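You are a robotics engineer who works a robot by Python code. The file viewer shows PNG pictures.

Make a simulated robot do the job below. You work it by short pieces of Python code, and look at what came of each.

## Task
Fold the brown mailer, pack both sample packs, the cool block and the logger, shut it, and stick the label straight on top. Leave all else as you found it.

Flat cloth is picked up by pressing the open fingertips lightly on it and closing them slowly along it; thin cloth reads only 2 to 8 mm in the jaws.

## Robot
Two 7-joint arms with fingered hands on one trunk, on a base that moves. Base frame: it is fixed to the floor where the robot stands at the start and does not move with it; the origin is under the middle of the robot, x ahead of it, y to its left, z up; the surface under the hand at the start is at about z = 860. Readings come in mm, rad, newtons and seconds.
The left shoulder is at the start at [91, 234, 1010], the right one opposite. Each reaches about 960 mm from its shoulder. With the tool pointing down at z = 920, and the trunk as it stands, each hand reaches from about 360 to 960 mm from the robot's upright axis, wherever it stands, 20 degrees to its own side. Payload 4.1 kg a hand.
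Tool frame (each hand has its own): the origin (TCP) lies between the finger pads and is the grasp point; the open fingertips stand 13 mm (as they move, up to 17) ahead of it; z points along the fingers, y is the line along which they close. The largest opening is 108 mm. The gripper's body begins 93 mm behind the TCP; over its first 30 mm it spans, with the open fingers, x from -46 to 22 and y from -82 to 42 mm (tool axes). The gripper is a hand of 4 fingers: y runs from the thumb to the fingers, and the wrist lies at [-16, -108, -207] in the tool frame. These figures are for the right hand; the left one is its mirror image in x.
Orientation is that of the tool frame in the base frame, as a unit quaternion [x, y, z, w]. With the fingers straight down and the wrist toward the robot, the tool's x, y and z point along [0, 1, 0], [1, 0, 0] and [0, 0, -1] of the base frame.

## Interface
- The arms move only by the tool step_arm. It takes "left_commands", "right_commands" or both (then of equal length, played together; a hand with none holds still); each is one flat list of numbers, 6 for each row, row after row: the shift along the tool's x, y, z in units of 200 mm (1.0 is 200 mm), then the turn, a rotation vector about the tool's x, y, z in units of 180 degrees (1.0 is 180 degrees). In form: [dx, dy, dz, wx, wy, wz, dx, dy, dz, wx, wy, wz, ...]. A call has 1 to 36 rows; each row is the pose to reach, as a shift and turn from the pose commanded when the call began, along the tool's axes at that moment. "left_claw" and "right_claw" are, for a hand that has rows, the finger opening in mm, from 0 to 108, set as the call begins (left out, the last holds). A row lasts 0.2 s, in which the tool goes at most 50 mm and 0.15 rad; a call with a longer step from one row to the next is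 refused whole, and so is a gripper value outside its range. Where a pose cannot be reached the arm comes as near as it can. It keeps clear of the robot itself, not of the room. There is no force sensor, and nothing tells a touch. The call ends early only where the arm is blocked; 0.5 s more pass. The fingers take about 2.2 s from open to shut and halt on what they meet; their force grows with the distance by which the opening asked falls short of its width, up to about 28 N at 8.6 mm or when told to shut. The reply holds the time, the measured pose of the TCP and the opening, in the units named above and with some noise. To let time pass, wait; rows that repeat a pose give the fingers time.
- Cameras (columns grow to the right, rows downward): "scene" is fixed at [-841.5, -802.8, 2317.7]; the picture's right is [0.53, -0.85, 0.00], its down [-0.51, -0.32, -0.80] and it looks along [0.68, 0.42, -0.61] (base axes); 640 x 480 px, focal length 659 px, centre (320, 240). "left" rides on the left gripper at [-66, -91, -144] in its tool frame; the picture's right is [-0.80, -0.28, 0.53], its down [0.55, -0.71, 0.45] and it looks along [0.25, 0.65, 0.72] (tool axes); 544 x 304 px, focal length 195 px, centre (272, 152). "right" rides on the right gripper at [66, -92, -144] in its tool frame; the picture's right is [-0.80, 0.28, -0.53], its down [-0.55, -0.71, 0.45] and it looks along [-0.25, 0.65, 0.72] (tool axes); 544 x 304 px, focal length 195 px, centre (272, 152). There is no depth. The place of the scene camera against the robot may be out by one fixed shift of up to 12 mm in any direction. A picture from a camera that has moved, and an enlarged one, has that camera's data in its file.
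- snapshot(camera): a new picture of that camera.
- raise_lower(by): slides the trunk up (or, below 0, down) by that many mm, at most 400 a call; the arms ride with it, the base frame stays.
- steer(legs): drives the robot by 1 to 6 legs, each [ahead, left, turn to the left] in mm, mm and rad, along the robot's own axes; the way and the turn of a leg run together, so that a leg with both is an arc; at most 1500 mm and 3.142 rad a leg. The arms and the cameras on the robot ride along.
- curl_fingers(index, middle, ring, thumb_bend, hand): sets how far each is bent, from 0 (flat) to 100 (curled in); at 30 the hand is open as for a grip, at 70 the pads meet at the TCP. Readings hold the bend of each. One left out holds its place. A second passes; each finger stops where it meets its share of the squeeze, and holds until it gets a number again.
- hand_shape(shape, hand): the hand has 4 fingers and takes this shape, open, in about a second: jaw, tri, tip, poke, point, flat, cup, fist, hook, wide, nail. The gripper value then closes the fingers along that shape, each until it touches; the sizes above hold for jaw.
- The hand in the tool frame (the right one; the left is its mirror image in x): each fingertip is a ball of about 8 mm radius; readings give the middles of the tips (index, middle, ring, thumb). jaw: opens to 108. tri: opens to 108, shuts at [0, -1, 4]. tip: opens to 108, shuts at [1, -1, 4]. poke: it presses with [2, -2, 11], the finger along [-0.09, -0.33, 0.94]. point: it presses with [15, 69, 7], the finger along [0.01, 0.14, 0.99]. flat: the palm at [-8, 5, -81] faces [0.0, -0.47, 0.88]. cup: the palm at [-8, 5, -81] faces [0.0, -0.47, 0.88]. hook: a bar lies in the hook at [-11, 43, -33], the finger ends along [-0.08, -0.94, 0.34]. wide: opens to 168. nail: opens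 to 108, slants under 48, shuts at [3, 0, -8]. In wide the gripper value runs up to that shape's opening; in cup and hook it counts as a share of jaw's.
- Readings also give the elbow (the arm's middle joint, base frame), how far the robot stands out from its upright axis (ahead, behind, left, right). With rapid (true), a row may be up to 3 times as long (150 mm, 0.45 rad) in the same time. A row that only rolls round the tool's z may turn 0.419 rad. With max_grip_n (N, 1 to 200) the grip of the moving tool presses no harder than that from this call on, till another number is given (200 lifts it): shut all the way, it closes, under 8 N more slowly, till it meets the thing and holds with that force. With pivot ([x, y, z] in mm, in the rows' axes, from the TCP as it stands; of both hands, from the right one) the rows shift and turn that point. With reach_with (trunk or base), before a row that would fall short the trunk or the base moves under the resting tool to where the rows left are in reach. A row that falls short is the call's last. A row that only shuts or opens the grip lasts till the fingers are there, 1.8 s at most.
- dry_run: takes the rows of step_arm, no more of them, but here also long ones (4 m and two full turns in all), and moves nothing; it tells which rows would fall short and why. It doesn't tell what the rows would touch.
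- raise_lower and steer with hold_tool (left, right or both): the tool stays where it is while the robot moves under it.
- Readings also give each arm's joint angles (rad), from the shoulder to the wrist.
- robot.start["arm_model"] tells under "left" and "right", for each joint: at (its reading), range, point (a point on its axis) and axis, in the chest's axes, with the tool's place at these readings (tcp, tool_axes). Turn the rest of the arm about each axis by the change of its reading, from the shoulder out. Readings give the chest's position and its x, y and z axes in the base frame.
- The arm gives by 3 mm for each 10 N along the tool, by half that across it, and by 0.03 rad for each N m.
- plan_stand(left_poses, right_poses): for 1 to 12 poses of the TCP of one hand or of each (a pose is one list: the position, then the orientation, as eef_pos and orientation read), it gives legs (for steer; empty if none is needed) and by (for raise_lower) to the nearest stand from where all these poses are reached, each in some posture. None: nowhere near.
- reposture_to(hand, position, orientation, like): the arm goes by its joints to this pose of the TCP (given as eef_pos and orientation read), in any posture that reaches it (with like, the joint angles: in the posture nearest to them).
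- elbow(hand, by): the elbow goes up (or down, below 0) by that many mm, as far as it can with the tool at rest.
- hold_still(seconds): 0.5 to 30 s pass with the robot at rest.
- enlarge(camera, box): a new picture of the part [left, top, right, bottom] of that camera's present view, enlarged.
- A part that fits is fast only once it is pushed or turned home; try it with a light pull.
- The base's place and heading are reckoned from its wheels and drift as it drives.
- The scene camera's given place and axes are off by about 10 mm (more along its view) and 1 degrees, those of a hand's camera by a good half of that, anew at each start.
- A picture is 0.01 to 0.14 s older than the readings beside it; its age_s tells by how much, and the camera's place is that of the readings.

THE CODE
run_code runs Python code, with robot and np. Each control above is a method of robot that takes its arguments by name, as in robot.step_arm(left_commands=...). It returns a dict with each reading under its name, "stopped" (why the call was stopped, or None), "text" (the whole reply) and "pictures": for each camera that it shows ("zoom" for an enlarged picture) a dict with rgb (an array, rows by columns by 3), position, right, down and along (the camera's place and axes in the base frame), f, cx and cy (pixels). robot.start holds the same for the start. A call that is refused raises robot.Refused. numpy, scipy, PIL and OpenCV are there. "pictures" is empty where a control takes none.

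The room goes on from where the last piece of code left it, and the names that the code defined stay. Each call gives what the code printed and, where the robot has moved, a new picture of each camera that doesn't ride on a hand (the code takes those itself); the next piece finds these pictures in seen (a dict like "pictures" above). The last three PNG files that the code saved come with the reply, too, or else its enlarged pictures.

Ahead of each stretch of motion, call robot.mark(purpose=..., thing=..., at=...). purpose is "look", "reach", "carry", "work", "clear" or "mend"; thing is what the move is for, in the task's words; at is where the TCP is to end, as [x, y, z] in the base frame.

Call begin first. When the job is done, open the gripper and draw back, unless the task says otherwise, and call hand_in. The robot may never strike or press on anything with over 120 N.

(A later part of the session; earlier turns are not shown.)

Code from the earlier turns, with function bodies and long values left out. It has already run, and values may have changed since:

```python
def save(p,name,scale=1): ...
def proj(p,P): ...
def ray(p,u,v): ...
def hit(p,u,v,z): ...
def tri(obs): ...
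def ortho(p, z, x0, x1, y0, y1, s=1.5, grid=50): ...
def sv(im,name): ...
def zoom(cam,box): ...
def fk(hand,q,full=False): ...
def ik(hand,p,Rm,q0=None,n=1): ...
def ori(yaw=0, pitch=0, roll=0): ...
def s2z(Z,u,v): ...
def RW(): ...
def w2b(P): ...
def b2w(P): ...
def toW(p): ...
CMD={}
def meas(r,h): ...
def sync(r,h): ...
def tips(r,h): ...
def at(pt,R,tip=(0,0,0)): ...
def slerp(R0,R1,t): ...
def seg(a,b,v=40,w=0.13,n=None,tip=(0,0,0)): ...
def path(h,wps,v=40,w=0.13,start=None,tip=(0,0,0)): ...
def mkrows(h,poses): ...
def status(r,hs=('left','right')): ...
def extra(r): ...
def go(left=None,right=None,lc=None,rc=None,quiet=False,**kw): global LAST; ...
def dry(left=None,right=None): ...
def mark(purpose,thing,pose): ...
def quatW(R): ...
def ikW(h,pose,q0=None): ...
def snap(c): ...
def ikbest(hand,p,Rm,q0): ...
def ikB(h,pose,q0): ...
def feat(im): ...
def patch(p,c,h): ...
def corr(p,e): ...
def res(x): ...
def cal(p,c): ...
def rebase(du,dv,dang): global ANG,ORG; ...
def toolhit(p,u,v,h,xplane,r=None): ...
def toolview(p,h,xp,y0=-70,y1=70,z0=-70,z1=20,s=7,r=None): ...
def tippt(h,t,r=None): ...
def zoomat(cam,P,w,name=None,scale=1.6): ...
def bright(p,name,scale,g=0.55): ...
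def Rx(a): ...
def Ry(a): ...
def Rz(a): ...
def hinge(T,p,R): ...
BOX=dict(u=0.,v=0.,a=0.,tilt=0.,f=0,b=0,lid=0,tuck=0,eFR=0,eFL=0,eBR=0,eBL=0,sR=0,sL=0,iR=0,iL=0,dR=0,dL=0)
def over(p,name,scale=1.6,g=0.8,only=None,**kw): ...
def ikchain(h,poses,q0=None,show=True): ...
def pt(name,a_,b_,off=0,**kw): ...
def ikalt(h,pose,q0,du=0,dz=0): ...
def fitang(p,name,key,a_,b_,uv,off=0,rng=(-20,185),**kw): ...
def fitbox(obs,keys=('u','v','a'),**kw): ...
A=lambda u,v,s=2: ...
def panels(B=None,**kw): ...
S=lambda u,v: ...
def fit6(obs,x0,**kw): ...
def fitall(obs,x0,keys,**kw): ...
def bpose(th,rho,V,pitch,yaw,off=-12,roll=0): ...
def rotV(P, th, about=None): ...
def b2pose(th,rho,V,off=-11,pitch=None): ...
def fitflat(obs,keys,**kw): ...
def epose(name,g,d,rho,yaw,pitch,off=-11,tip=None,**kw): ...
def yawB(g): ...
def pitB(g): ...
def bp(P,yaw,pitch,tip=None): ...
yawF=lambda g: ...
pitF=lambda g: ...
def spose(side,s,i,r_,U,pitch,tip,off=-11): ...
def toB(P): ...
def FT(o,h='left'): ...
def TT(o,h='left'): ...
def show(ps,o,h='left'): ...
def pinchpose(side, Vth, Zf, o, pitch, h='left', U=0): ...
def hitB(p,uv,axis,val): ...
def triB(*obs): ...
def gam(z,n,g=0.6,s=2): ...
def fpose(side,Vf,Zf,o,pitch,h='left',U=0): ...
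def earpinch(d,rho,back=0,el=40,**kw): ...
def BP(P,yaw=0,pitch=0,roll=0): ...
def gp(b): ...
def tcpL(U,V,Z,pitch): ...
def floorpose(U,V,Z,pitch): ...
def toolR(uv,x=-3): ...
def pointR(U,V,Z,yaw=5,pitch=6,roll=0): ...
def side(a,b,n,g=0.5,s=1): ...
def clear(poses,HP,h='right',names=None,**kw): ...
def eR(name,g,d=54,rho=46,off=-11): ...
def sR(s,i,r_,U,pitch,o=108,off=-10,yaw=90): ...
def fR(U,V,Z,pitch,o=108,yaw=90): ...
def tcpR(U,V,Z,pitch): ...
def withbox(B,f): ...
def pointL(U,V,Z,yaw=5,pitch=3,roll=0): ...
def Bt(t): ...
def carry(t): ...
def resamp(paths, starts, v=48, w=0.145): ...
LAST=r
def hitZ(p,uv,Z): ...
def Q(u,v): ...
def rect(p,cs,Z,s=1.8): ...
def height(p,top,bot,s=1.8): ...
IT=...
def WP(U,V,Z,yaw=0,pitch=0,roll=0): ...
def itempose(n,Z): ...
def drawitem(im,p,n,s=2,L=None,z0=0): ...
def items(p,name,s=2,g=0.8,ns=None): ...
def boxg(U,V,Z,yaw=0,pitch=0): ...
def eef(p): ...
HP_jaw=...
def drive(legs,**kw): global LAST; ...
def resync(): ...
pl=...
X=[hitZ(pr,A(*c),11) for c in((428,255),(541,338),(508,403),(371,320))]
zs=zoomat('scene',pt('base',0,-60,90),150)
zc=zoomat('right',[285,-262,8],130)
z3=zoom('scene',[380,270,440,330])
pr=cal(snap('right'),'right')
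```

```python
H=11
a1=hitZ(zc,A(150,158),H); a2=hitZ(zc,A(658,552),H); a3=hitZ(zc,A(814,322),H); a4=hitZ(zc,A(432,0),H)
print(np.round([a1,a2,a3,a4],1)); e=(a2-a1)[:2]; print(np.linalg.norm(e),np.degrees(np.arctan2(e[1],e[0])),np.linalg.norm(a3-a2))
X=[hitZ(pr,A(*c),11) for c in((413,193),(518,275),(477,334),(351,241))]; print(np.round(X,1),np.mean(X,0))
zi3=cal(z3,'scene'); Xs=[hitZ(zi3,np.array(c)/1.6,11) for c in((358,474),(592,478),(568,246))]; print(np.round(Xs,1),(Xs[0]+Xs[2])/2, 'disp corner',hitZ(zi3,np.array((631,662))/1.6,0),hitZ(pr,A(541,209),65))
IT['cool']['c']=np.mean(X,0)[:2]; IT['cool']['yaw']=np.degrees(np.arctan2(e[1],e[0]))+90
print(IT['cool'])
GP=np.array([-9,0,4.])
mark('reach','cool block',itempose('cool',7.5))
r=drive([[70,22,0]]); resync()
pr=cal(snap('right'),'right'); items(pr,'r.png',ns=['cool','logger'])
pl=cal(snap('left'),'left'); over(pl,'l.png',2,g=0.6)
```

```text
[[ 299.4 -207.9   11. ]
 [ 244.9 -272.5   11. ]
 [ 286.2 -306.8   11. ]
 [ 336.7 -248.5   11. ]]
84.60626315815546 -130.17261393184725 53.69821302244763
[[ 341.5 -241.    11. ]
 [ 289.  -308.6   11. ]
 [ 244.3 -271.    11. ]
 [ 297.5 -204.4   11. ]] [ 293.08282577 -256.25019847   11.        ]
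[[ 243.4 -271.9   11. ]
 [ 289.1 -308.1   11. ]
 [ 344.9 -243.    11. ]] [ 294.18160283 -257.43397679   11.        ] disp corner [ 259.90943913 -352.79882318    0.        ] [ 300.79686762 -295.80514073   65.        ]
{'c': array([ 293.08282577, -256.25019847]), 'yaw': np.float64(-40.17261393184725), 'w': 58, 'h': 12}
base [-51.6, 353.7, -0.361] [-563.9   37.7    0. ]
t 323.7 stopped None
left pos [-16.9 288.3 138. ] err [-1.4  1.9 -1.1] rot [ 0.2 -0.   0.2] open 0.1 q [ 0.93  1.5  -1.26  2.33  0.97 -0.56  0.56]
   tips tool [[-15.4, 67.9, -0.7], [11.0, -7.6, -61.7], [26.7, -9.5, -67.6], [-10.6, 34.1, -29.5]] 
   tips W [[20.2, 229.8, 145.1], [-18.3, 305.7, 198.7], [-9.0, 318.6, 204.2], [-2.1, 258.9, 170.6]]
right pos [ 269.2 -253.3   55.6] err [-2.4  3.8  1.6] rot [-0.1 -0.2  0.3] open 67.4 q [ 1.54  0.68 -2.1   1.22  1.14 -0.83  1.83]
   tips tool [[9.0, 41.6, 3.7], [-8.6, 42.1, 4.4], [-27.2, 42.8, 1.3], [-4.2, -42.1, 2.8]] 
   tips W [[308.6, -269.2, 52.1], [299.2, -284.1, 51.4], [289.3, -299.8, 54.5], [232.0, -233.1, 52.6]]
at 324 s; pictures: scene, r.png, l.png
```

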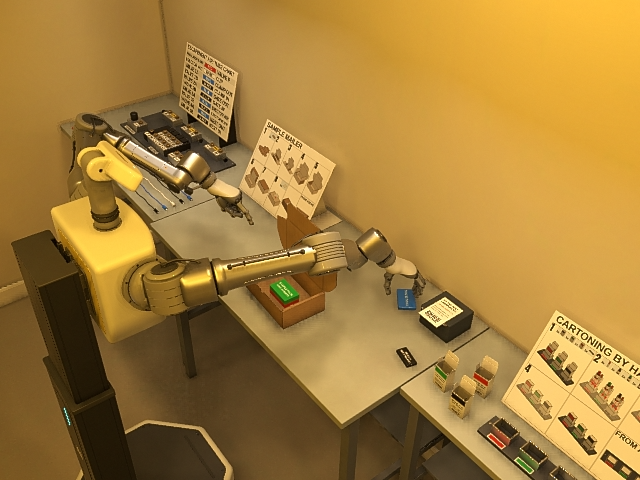

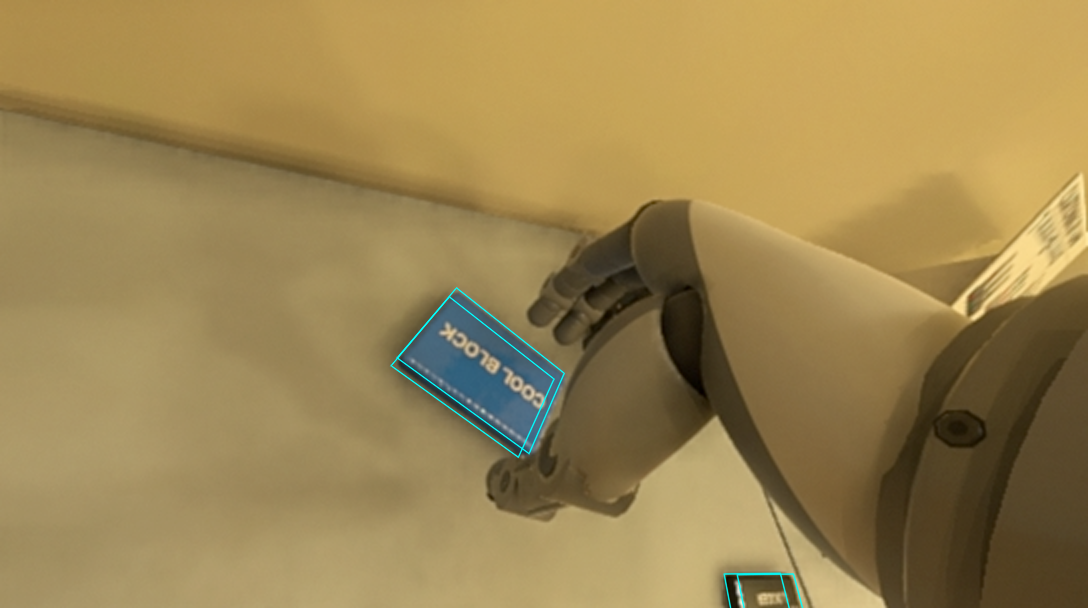

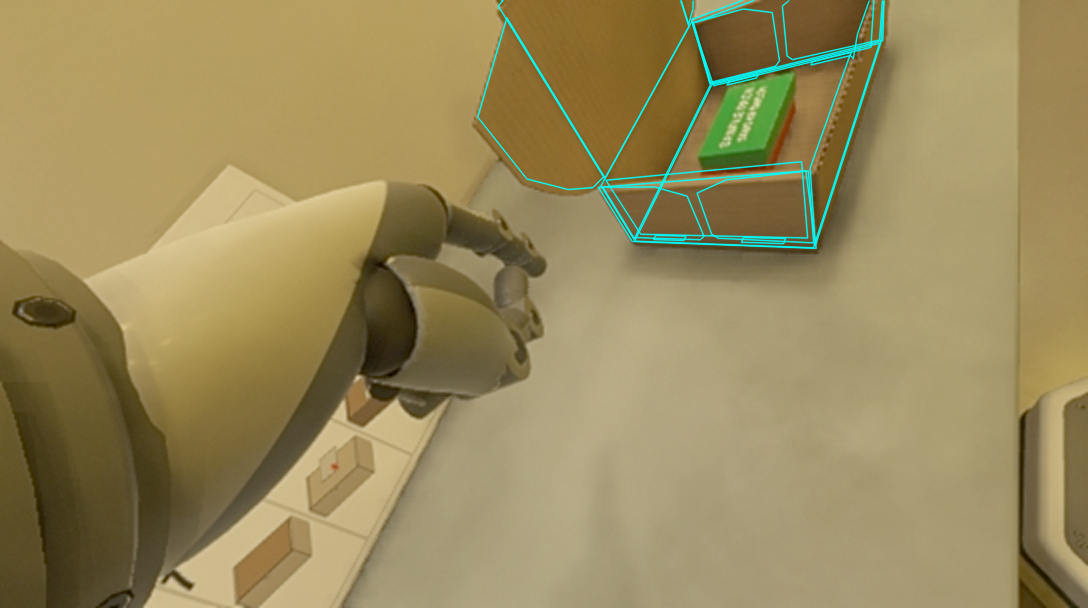

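```python
G=itempose('cool',7.5)
PR=[itempose('cool',Z) for Z in (42,28,16,7.5)]; PR[0]=(PR[0][0]+[-8,-1,0],PR[0][1])
d=dry(right=PR)
if 'every row' in d['text']:
    mark('reach','cool block',G)
    r=go(right=PR,rc=77)
    pr=cal(snap('right'),'right'); items(pr,'r0.png',ns=['cool'])
    r=go(right=[G],rc=0,max_grip_n=15)
    pr=cal(snap('right'),'right'); items(pr,'r.png',ns=['cool'])
```

```text
dry: every row is in reach
right fingertips at the last pose, as now bent (base frame): [[693.0, -239.0, 868.0], [678.0, -248.0, 868.0], [663.0, -258.0, 871.0], [640.0, -173.0, 869.0]]
>> right joints allow a turn about the tool's z of: [0.175, -0.698]
t 324.9 stopped None
right pos [ 299.7 -248.8   12.5] err [0.9 0.6 1. ] rot [-0.3 -0.  -0.1] open 75.3 q [ 1.42  0.48 -2.05  0.84  1.27 -0.85  1.71]
   tips tool [[8.6, 46.0, 3.6], [-10.1, 46.3, 4.1], [-27.2, 47.1, 1.8], [-4.7, -45.4, 2.6]] 
   tips W [[340.4, -272.0, 9.0], [328.5, -286.5, 8.6], [318.1, -300.0, 10.9], [262.1, -223.1, 9.8]]
>> right joints allow a turn about the tool's z of: [0.175, -0.698]
t 325.8 stopped None
right pos [ 300.  -249.2   12.4] err [1.1 0.2 0.9] rot [-0.3 -0.  -0.1] open 59.6 q [ 1.42  0.48 -2.05  0.84  1.27 -0.84  1.72]
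   tips tool [[8.7, 36.2, 3.4], [-9.2, 38.5, 4.1], [-26.1, 36.9, 0.8], [-4.0, -37.0, 2.7]] 
   tips W [[333.2, -265.9, 9.1], [323.4, -281.1, 8.5], [311.3, -292.9, 11.8], [269.2, -228.3, 9.6]]
at 326 s; pictures: scene, r0.png, r.png
```

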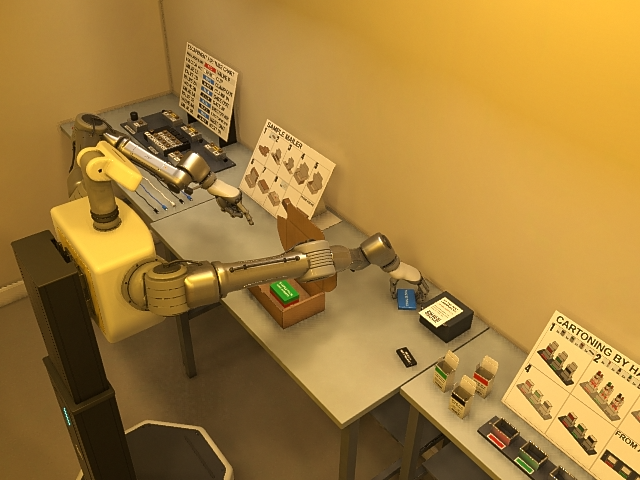

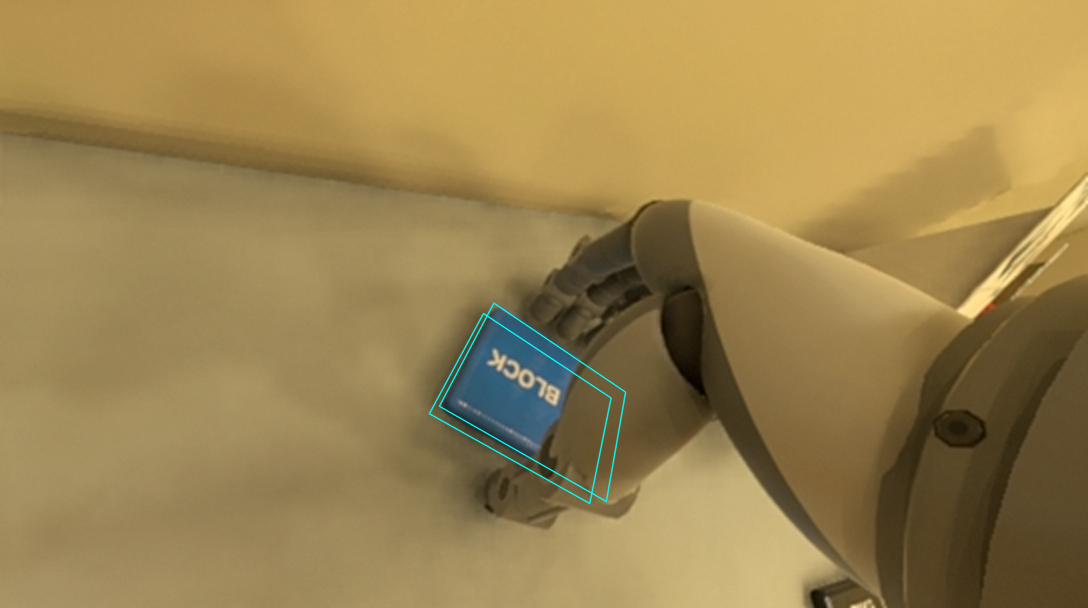

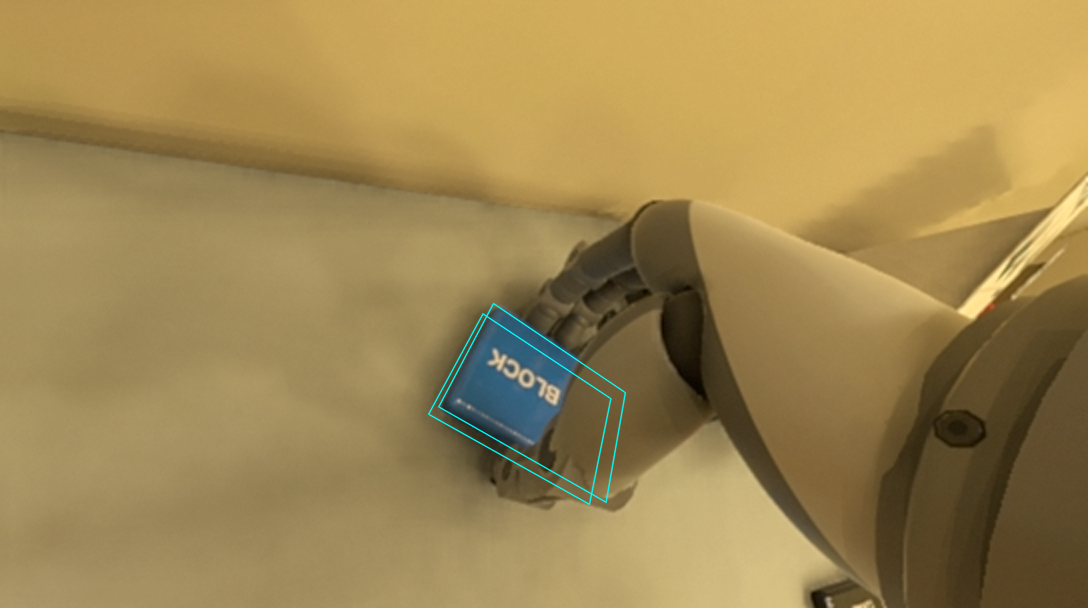

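```python
G=CMD['right']
wp=[(G[0]+[0,0,10],G[1],10),(G[0]+[-4,1,36],ori(-38),26),WP(255,-258,84,-25),WP(170,-285,104,-6),WP(70,-298,114,10),WP(-18,-250,118,14),boxg(-16,-140,120,9),boxg(-12,-45,116,2),boxg(-3,-3,96,0),boxg(0,0,62,0),boxg(0,0,50,0)+(14,),boxg(0,0,43.5,0)+(8,)]
PR=path('right',wp,v=46,w=0.14); c=clear(PR,HP_jaw); print(len(PR),c)
d=dry(right=PR)
if 'every row' in d['text'] and min(v[0] for k,v in c.items() if k!='table')>8:
    mark('carry','cool block',PR[-1])
    r=go(right=PR[:2],quiet=True); print(r['right_gripper_width'])
    r=go(right=PR[2:])
    pr=cal(snap('right'),'right'); IT['cool'].update(c=pt('base',0,0)[:2],yaw=BOX['a'],z=36); items(pr,'r0.png',ns=['cool'])
    za=zoomat('left',pt('base',0,0,35),100); items(za,'l.png',g=0.6,ns=['cool'])
```

```text
25 {'f': (14.9, 24, 10), 'b': (15.3, 24, 4), 'lid': (10.5, 24, 5), 'dR': (13.3, 14, 5), 'table': (8.5, 0, 0)}
dry: every row is in reach
right fingertips at the last pose, as now bent (base frame): [[489.0, 124.0, 905.0], [484.0, 105.0, 905.0], [475.0, 91.0, 908.0], [417.0, 141.0, 906.0]]
>> right joints allow a turn about the tool's z of: [0.349, -0.698]
41.2
>> right joints allow a turn about the tool's z of: [1.222, -6.283]
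t 331.9 stopped None
right pos [-15.3  -2.9  51.9] err [-0.1  0.2  4.4] rot [-0.   0.2 -0. ] open 0.1 q [ 1.53  0.65 -1.98  2.18  0.57 -1.31  2.25]
   tips tool [[8.1, 4.0, 5.8], [-10.0, 1.2, 3.8], [-28.3, 4.1, -0.3], [1.5, -4.1, 1.2]] 
   tips W [[-10.8, 4.9, 46.1], [-14.8, -13.0, 48.1], [-13.1, -31.4, 52.2], [-19.3, -1.2, 50.7]]
at 332 s; pictures: scene, r0.png, l.png
```

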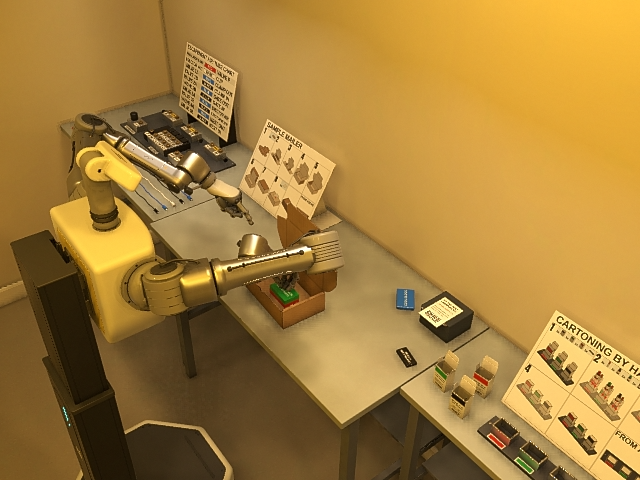

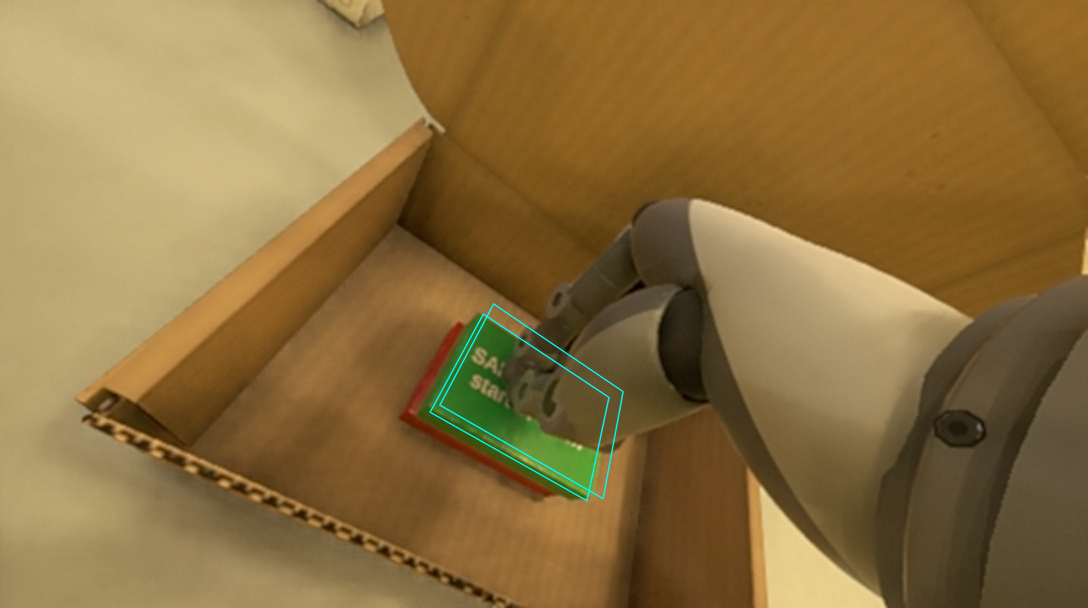

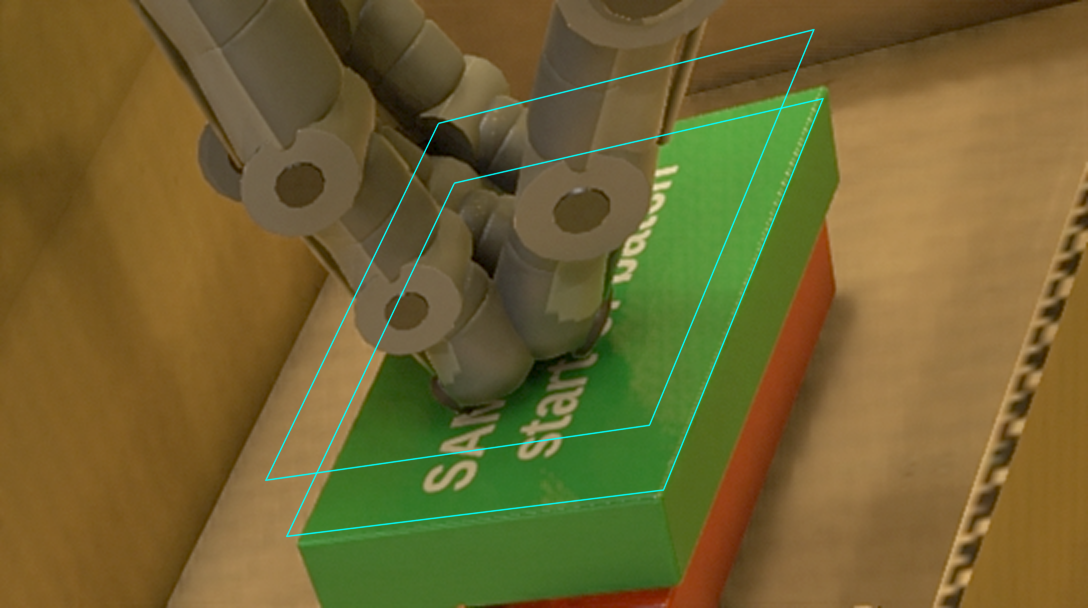

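```python
z3=zoom('scene',[385,280,425,320]); zi3=cal(z3,'scene'); IT['cool'].update(c=np.array([293.1,-256.3]),yaw=-40.2,z=0); items(zi3,'zs.png',s=1.6,ns=['cool'])
save(z3,'zs0.png',1.6)
print([toB(x).round(1) for x in tips(LAST,'right')])
```

```text
[array([ 3.9, 17.3, 46.1]), array([ 1.1, -0.8, 48.1]), array([  4. , -19.1,  52.2]), array([-4.2, 10.7, 50.7])]
at 332 s; pictures: zs.png, zs0.png
```

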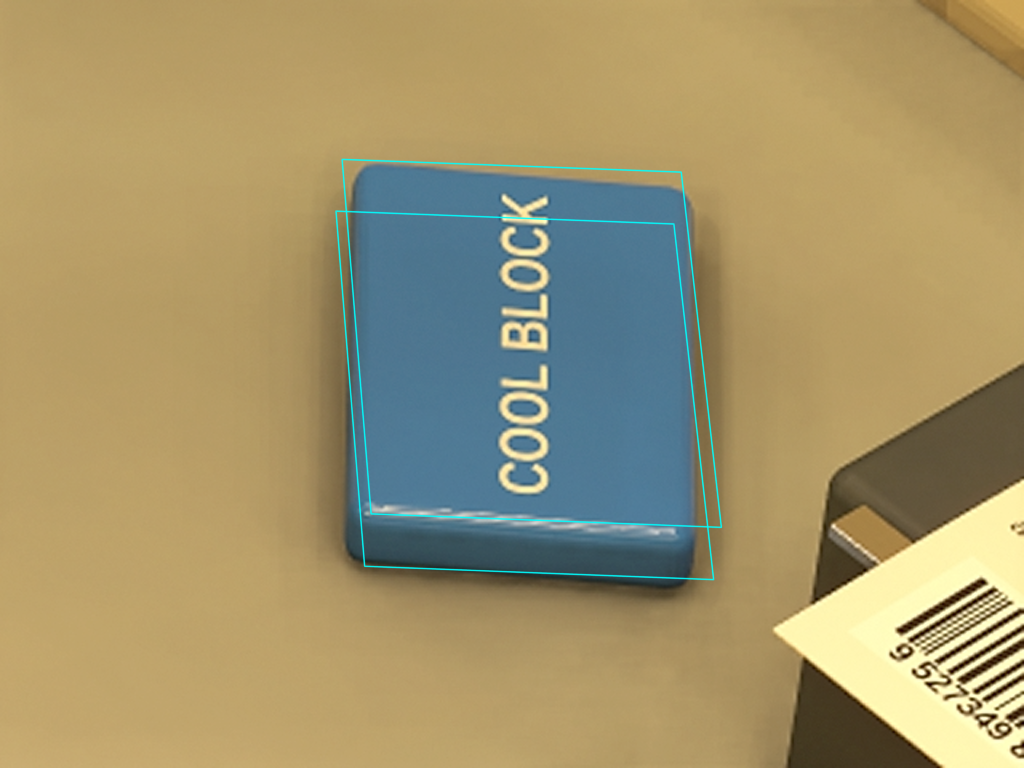

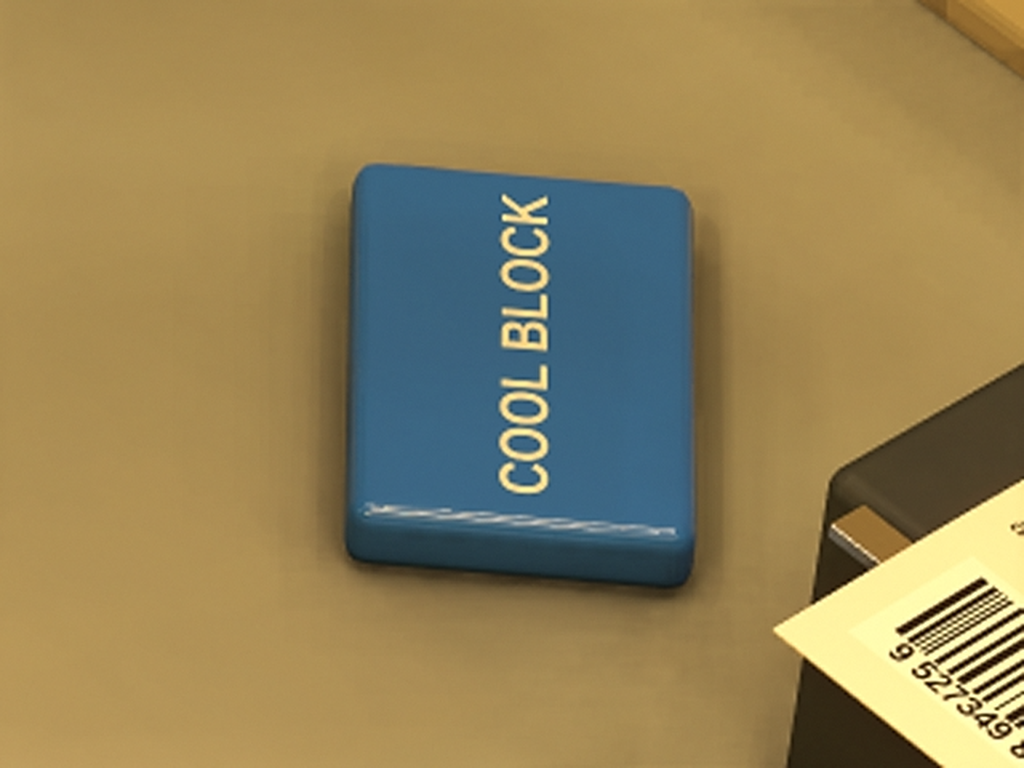

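```python
Xs=[hitZ(zi3,np.array(c)/1.6,12.5) for c in((346,514),(694,538),(692,190),(354,163))]; c=np.mean(Xs,0); e1=Xs[1]-Xs[0]+Xs[2]-Xs[3]; e2=Xs[3]-Xs[0]+Xs[2]-Xs[1]
yw=(np.degrees(np.arctan2(e1[1],e1[0]))+np.degrees(np.arctan2(e2[1],e2[0]))-90)/2
print(c,yw,np.linalg.norm(e1)/2,np.linalg.norm(e2)/2)
IT['cool'].update(c=c[:2],yaw=yw,h=13,w=59)
GP=np.array([-7,0,4.])
wp=[boxg(0,0,68),boxg(-5,-6,98),boxg(-12,-50,114,2),boxg(-16,-140,118,9),WP(-18,-250,116,14),WP(70,-298,110,10),WP(170,-285,96,-8),WP(250,-258,72,-28),itempose('cool',42)]
PR=path('right',wp,v=47,w=0.145); c=clear(PR,HP_jaw); print(len(PR),c)
d=dry(right=PR+[itempose('cool',4)])
if 'every row' in d['text'] and min(v[0] for k,v in c.items() if k!='table')>8:
    mark('mend','cool block',itempose('cool',4))
    r=go(right=PR,rc=76,max_grip_n=200)
    zc=zoomat('right',np.r_[IT['cool']['c'],8],150); items(zc,'zc.png',ns=['cool'])
```

```text
[ 290.28193708 -257.49026103   12.5       ] -43.79093981773889 57.53100217839239 86.57154466937175
20 {'f': (22.5, 0, 10), 'b': (21.6, 0, 4), 'lid': (10.9, 0, 6), 'dR': (13.4, 7, 5)}
dry: every row is in reach
right fingertips at the last pose, as now bent (base frame): [[669.0, -209.0, 864.0], [651.0, -214.0, 866.0], [637.0, -225.0, 869.0], [660.0, -205.0, 867.0]]
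>> right joints allow a turn about the tool's z of: [0.175, -0.873]
t 337.0 stopped None
right pos [ 296.1 -251.2   45. ] err [ 1.   1.3 -1. ] rot [ 0.2 -0.   0.2] open 77.7 q [ 1.49  0.54 -2.04  0.95  1.28 -0.92  1.78]
   tips tool [[8.1, 46.4, 5.2], [-10.2, 44.5, 5.1], [-27.8, 46.0, 0.8], [-4.6, -46.4, 3.3]] 
   tips W [[335.3, -277.3, 39.8], [321.3, -289.2, 39.8], [310.3, -303.0, 44.1], [259.4, -222.5, 41.8]]
at 337 s; pictures: scene, zc.png
```

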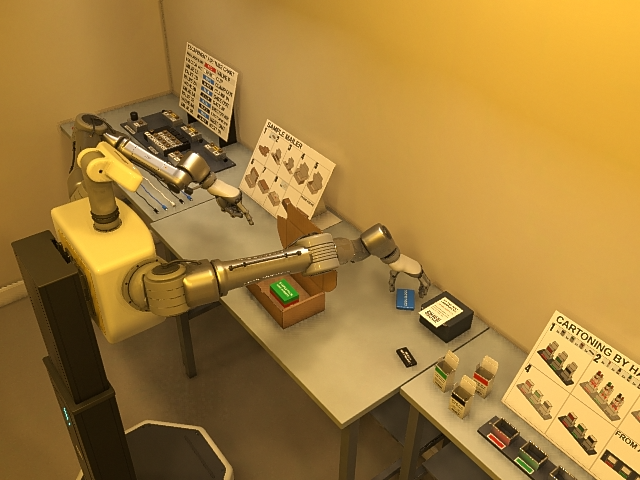

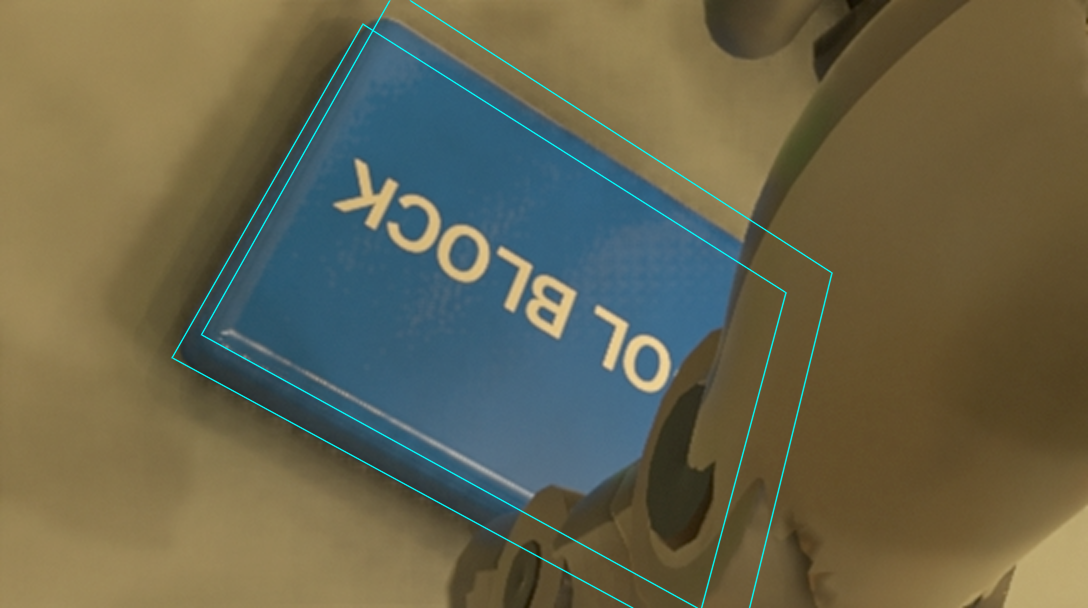

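```python
IT['cool']['c']=IT['cool']['c']+[-1,0.5]
def ip(n,Z,pitch=-1.3): return at(np.r_[IT[n]['c'],Z],ori(IT[n]['yaw'],pitch),GP)
PR=[ip('cool',Z) for Z in (30,18,10,6,5)]
mark('mend','cool block',PR[-1])
r=go(right=PR)
r=go(right=[PR[-1]]*4,rc=0,max_grip_n=22)
zc=zoomat('right',np.r_[IT['cool']['c'],8],130); gam(zc,'zc.png',0.6)
S0=snap('scene'); z3=zoom('scene',[385,280,425,320]); save(z3,'zs0.png',1.6)
```

```text
>> right joints allow a turn about the tool's z of: [0.175, -0.698]
t 338.2 stopped None
right pos [ 296.7 -250.9   14. ] err [2.5 1.1 5. ] rot [-0.5 -0.1  0.1] open 77.6 q [ 1.42  0.46 -2.04  0.8   1.32 -0.88  1.71]
   tips tool [[8.1, 46.4, 5.2], [-10.3, 45.4, 3.8], [-27.8, 46.0, 0.8], [-4.6, -46.4, 3.3]] 
   tips W [[335.7, -277.0, 8.0], [322.3, -289.7, 9.5], [310.7, -302.8, 12.6], [259.9, -222.1, 11.4]]
>> right joints allow a turn about the tool's z of: [0.175, -0.698]
t 340.1 stopped None
right pos [ 296.5 -251.9   12.8] err [2.3 0.1 3.8] rot [-0.2 -0.5 -0. ] open 60.7 q [ 1.42  0.47 -2.04  0.8   1.32 -0.88  1.72]
   tips tool [[8.3, 39.9, 4.2], [-9.1, 35.0, 3.9], [-28.2, 33.7, 0.2], [-4.5, -38.5, 2.5]] 
   tips W [[331.0, -273.5, 8.1], [315.4, -282.6, 8.4], [301.3, -295.6, 12.1], [265.6, -228.5, 10.8]]
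at 340 s; pictures: scene, zc.png, zs0.png
```

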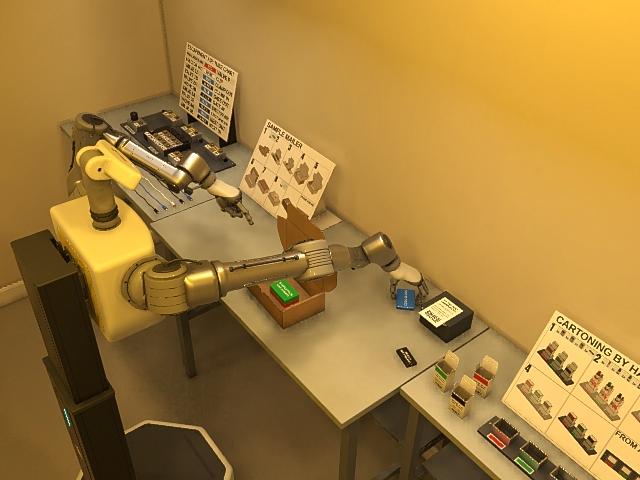

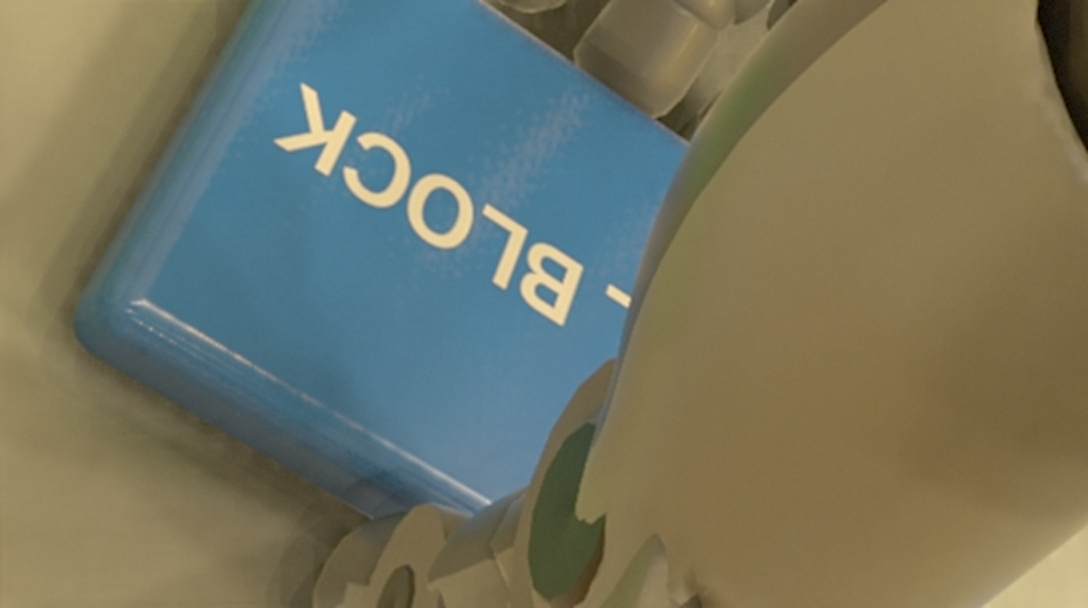

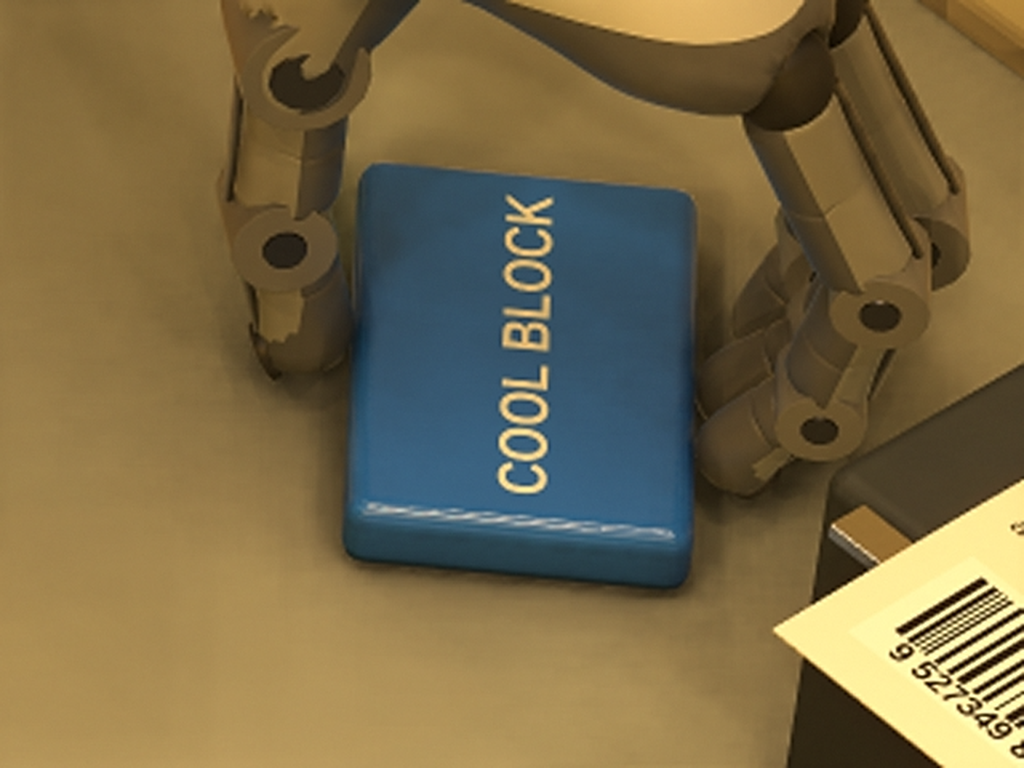

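```python
G=ip('cool',6.0,1.6)
mark('mend','cool block',G)
r=go(right=[ip('cool',7.0,0.2),G],rc=66)
r=go(right=[G]*4,rc=0,max_grip_n=22)
zc=zoomat('right',np.r_[IT['cool']['c'],8],130); gam(zc,'zc.png',0.6)
S0=snap('scene'); z3=zoom('scene',[385,280,425,320]); save(z3,'zs0.png',1.6)
```

```text
>> right joints allow a turn about the tool's z of: [0.175, -0.873]
t 341.0 stopped None
right pos [ 295.4 -250.9   13. ] err [1.4 0.9 3. ] rot [ 0.3  0.3 -0.2] open 67.0 q [ 1.42  0.48 -2.06  0.86  1.25 -0.88  1.8 ]
   tips tool [[8.2, 41.8, 4.0], [-10.4, 42.7, 4.3], [-28.5, 41.3, 0.5], [-3.7, -40.8, 2.5]] 
   tips W [[331.2, -274.1, 9.8], [319.0, -288.1, 9.6], [305.4, -300.1, 13.4], [263.5, -225.3, 9.7]]
>> right joints allow a turn about the tool's z of: [0.175, -0.873]
t 342.9 stopped None
right pos [ 294.7 -249.6   12.5] err [0.7 2.3 2.5] rot [ 0.5  0.5 -0.2] open 48.8 q [ 1.42  0.48 -2.06  0.85  1.26 -0.88  1.79]
   tips tool [[8.7, 30.0, 4.1], [-8.9, 28.9, 4.3], [-27.9, 31.8, -0.1], [-4.3, -38.9, 3.3]] 
   tips W [[322.4, -264.2, 8.9], [309.4, -276.1, 8.7], [298.2, -291.7, 13.1], [263.8, -225.7, 8.6]]
at 343 s; pictures: scene, zc.png, zs0.png
```

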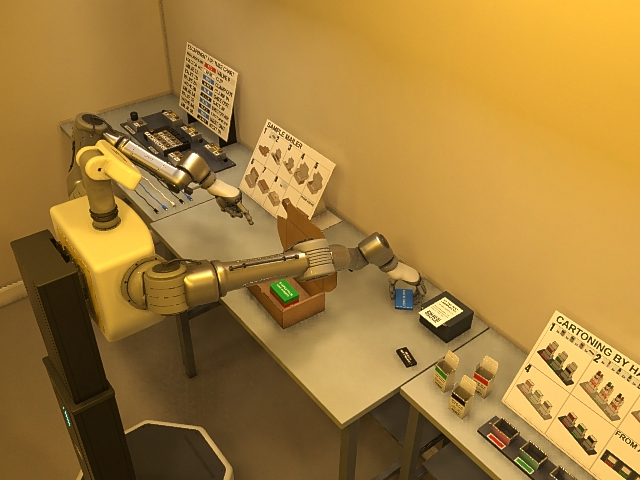

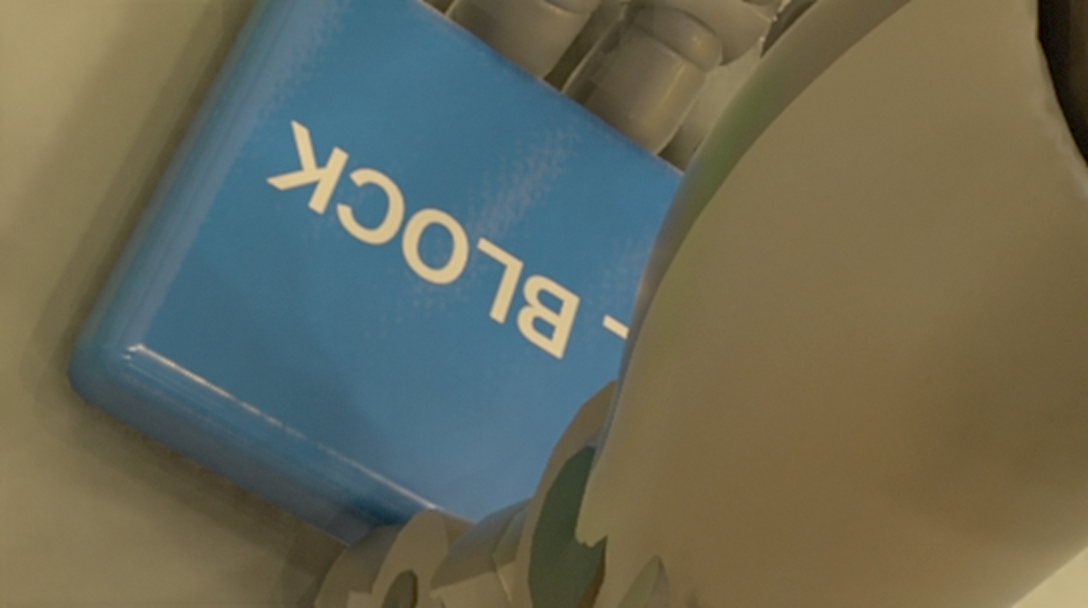

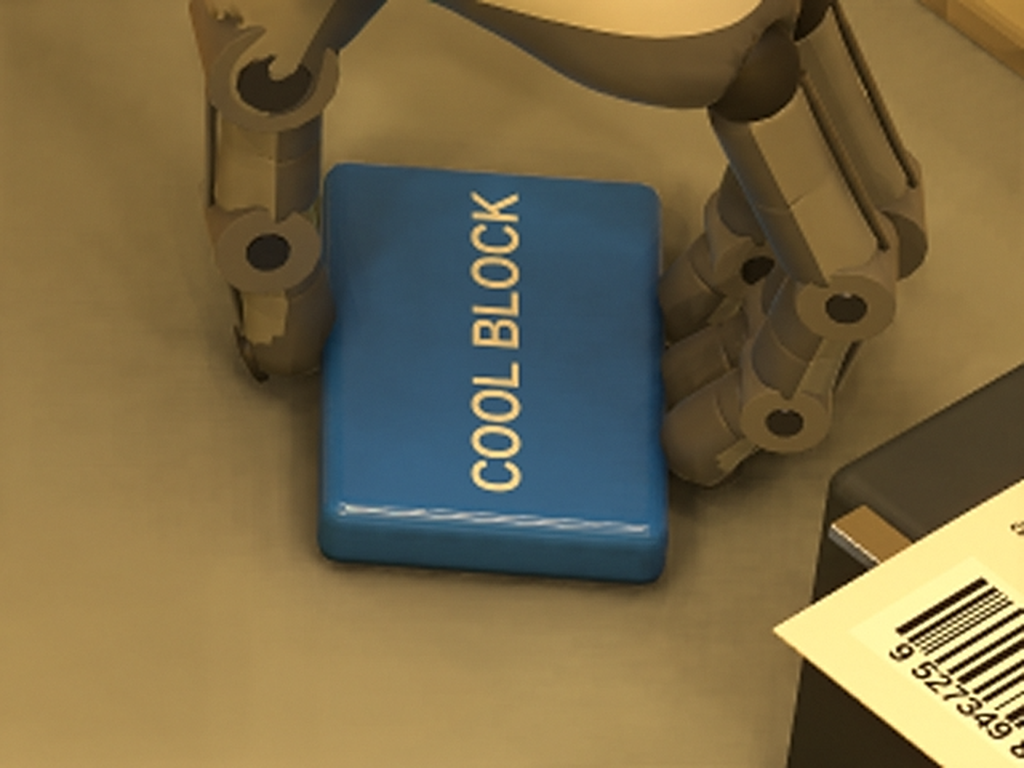

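```python
PR=[ip('cool',Z,1.6) for Z in (11,18,26,35)]
mark('carry','cool block',boxg(0,0,45))
r=go(right=PR)
zc=zoomat('right',np.r_[IT['cool']['c'],35],130); gam(zc,'zc.png',0.6)
S0=snap('scene'); z3=zoom('scene',[385,275,425,315]); save(z3,'zs0.png',1.6)
```

```text
>> right joints allow a turn about the tool's z of: [0.349, -0.873]
t 344.9 stopped None
right pos [ 294.9 -251.5   39.2] err [0.8 0.3 0.2] rot [ 0.3  0.3 -0.2] open 46.8 q [ 1.47  0.53 -2.05  0.96  1.23 -0.92  1.82]
   tips tool [[8.7, 30.0, 4.1], [-8.9, 28.9, 4.3], [-27.9, 31.8, -0.1], [-4.1, -37.8, 3.6]] 
   tips W [[322.6, -266.1, 35.7], [309.6, -278.0, 35.5], [298.4, -293.7, 40.0], [264.9, -228.3, 34.8]]
at 345 s; pictures: scene, zc.png, zs0.png
```

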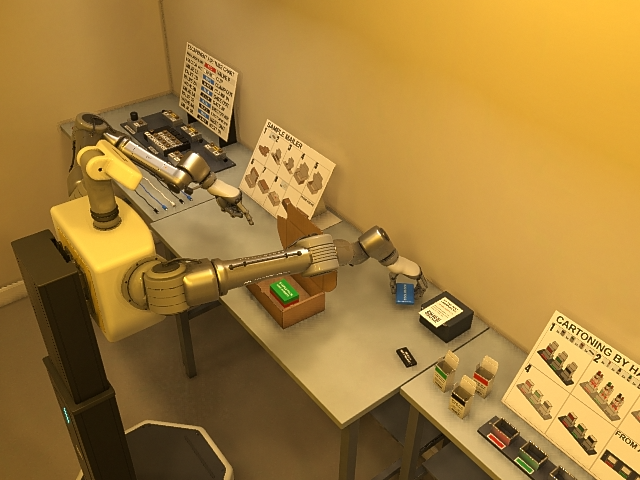

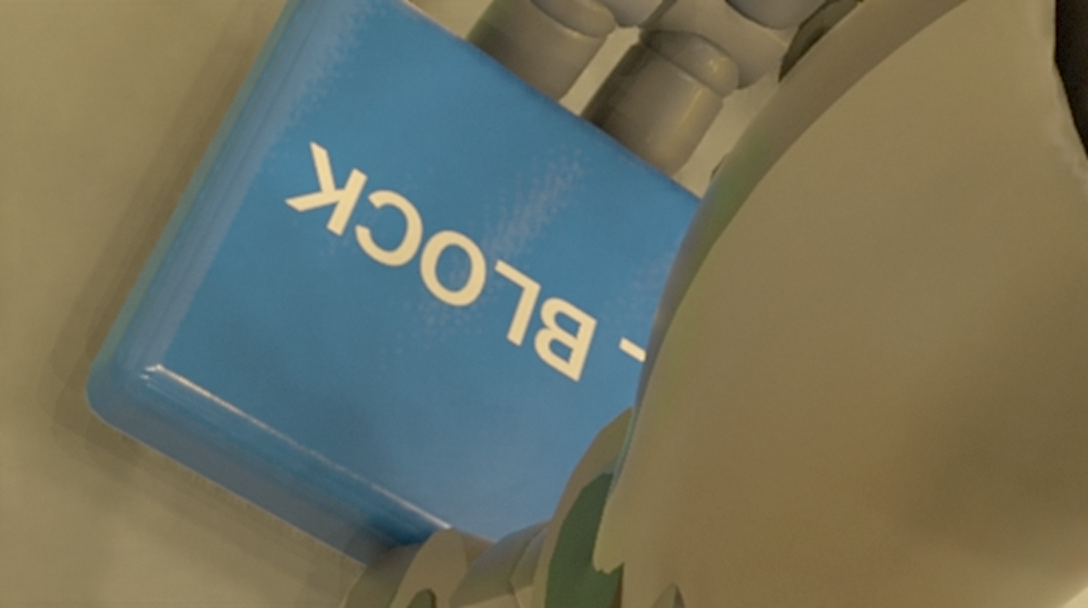

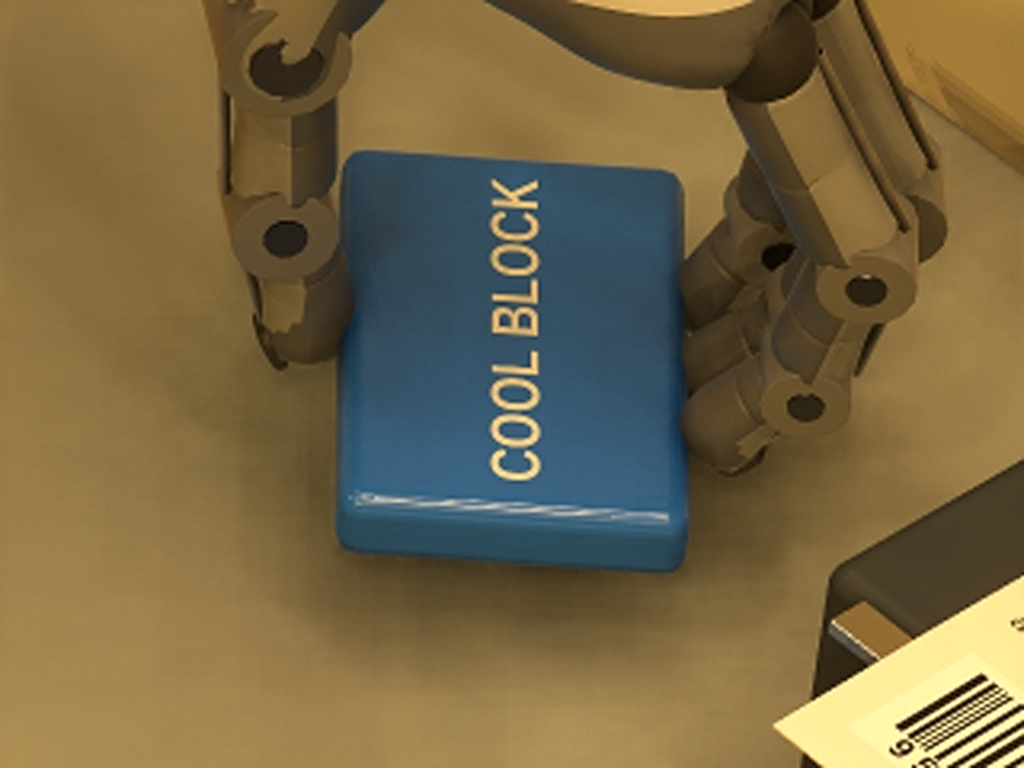

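```python
wp=[WP(258,-258,78,-28,1.6),WP(170,-285,104,-8,1.6),WP(70,-298,116,9,1.6),WP(-18,-250,120,13,1.6),boxg(-14,-140,121,9,1.6),boxg(-10,-45,117,2,1.6),boxg(-1,-3,97,0,1.6),boxg(3,0,64,0,1.6),boxg(3,0,51,0,1.6)+(14,),boxg(3,0,45,0,1.6)+(8,)]
PR=path('right',wp,v=42,w=0.13); c=clear(PR,HP_jaw); print(len(PR),c)
d=dry(right=PR)
if 'every row' in d['text'] and min(v[0] for k,v in c.items() if k!='table')>6:
    mark('carry','cool block',PR[-1])
    r=go(right=PR)
    pr=cal(snap('right'),'right'); IT['cool'].update(c=pt('base',0,0)[:2],yaw=BOX['a'],z=37); items(pr,'r0.png',ns=['cool'])
    za=zoomat('left',pt('base',0,0,40),100); items(za,'l.png',g=0.6,ns=['cool'])
    S0=snap('scene'); z3=zoom('scene',[385,337,425,377]); zi3=cal(z3,'scene'); items(zi3,'zs.png',s=1.6,ns=['logger'])
```

```text
23 {'f': (17.2, 22, 10), 'b': (13.1, 22, 4), 'lid': (9.1, 22, 6), 'dR': (14.2, 12, 5)}
dry: every row is in reach
right fingertips at the last pose, as now bent (base frame): [[485.0, 123.0, 908.0], [478.0, 107.0, 907.0], [471.0, 89.0, 911.0], [418.0, 139.0, 907.0]]
>> right joints allow a turn about the tool's z of: [1.222, -6.283]
t 350.0 stopped None
right pos [-13.3  -6.   52.2] err [-0.9 -0.6  3.2] rot [ 0.   0.4 -0. ] open 46.5 q [ 1.55  0.64 -2.01  2.18  0.54 -1.31  2.28]
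   tips tool [[8.7, 30.0, 4.1], [-10.4, 29.8, 3.6], [-27.9, 31.8, -0.1], [-4.1, -37.8, 3.6]] 
   tips W [[17.3, 0.7, 48.8], [15.8, -18.3, 49.2], [16.5, -35.9, 53.0], [-51.3, -7.5, 47.8]]
at 350 s; pictures: scene, r0.png, l.png, zs.png
```

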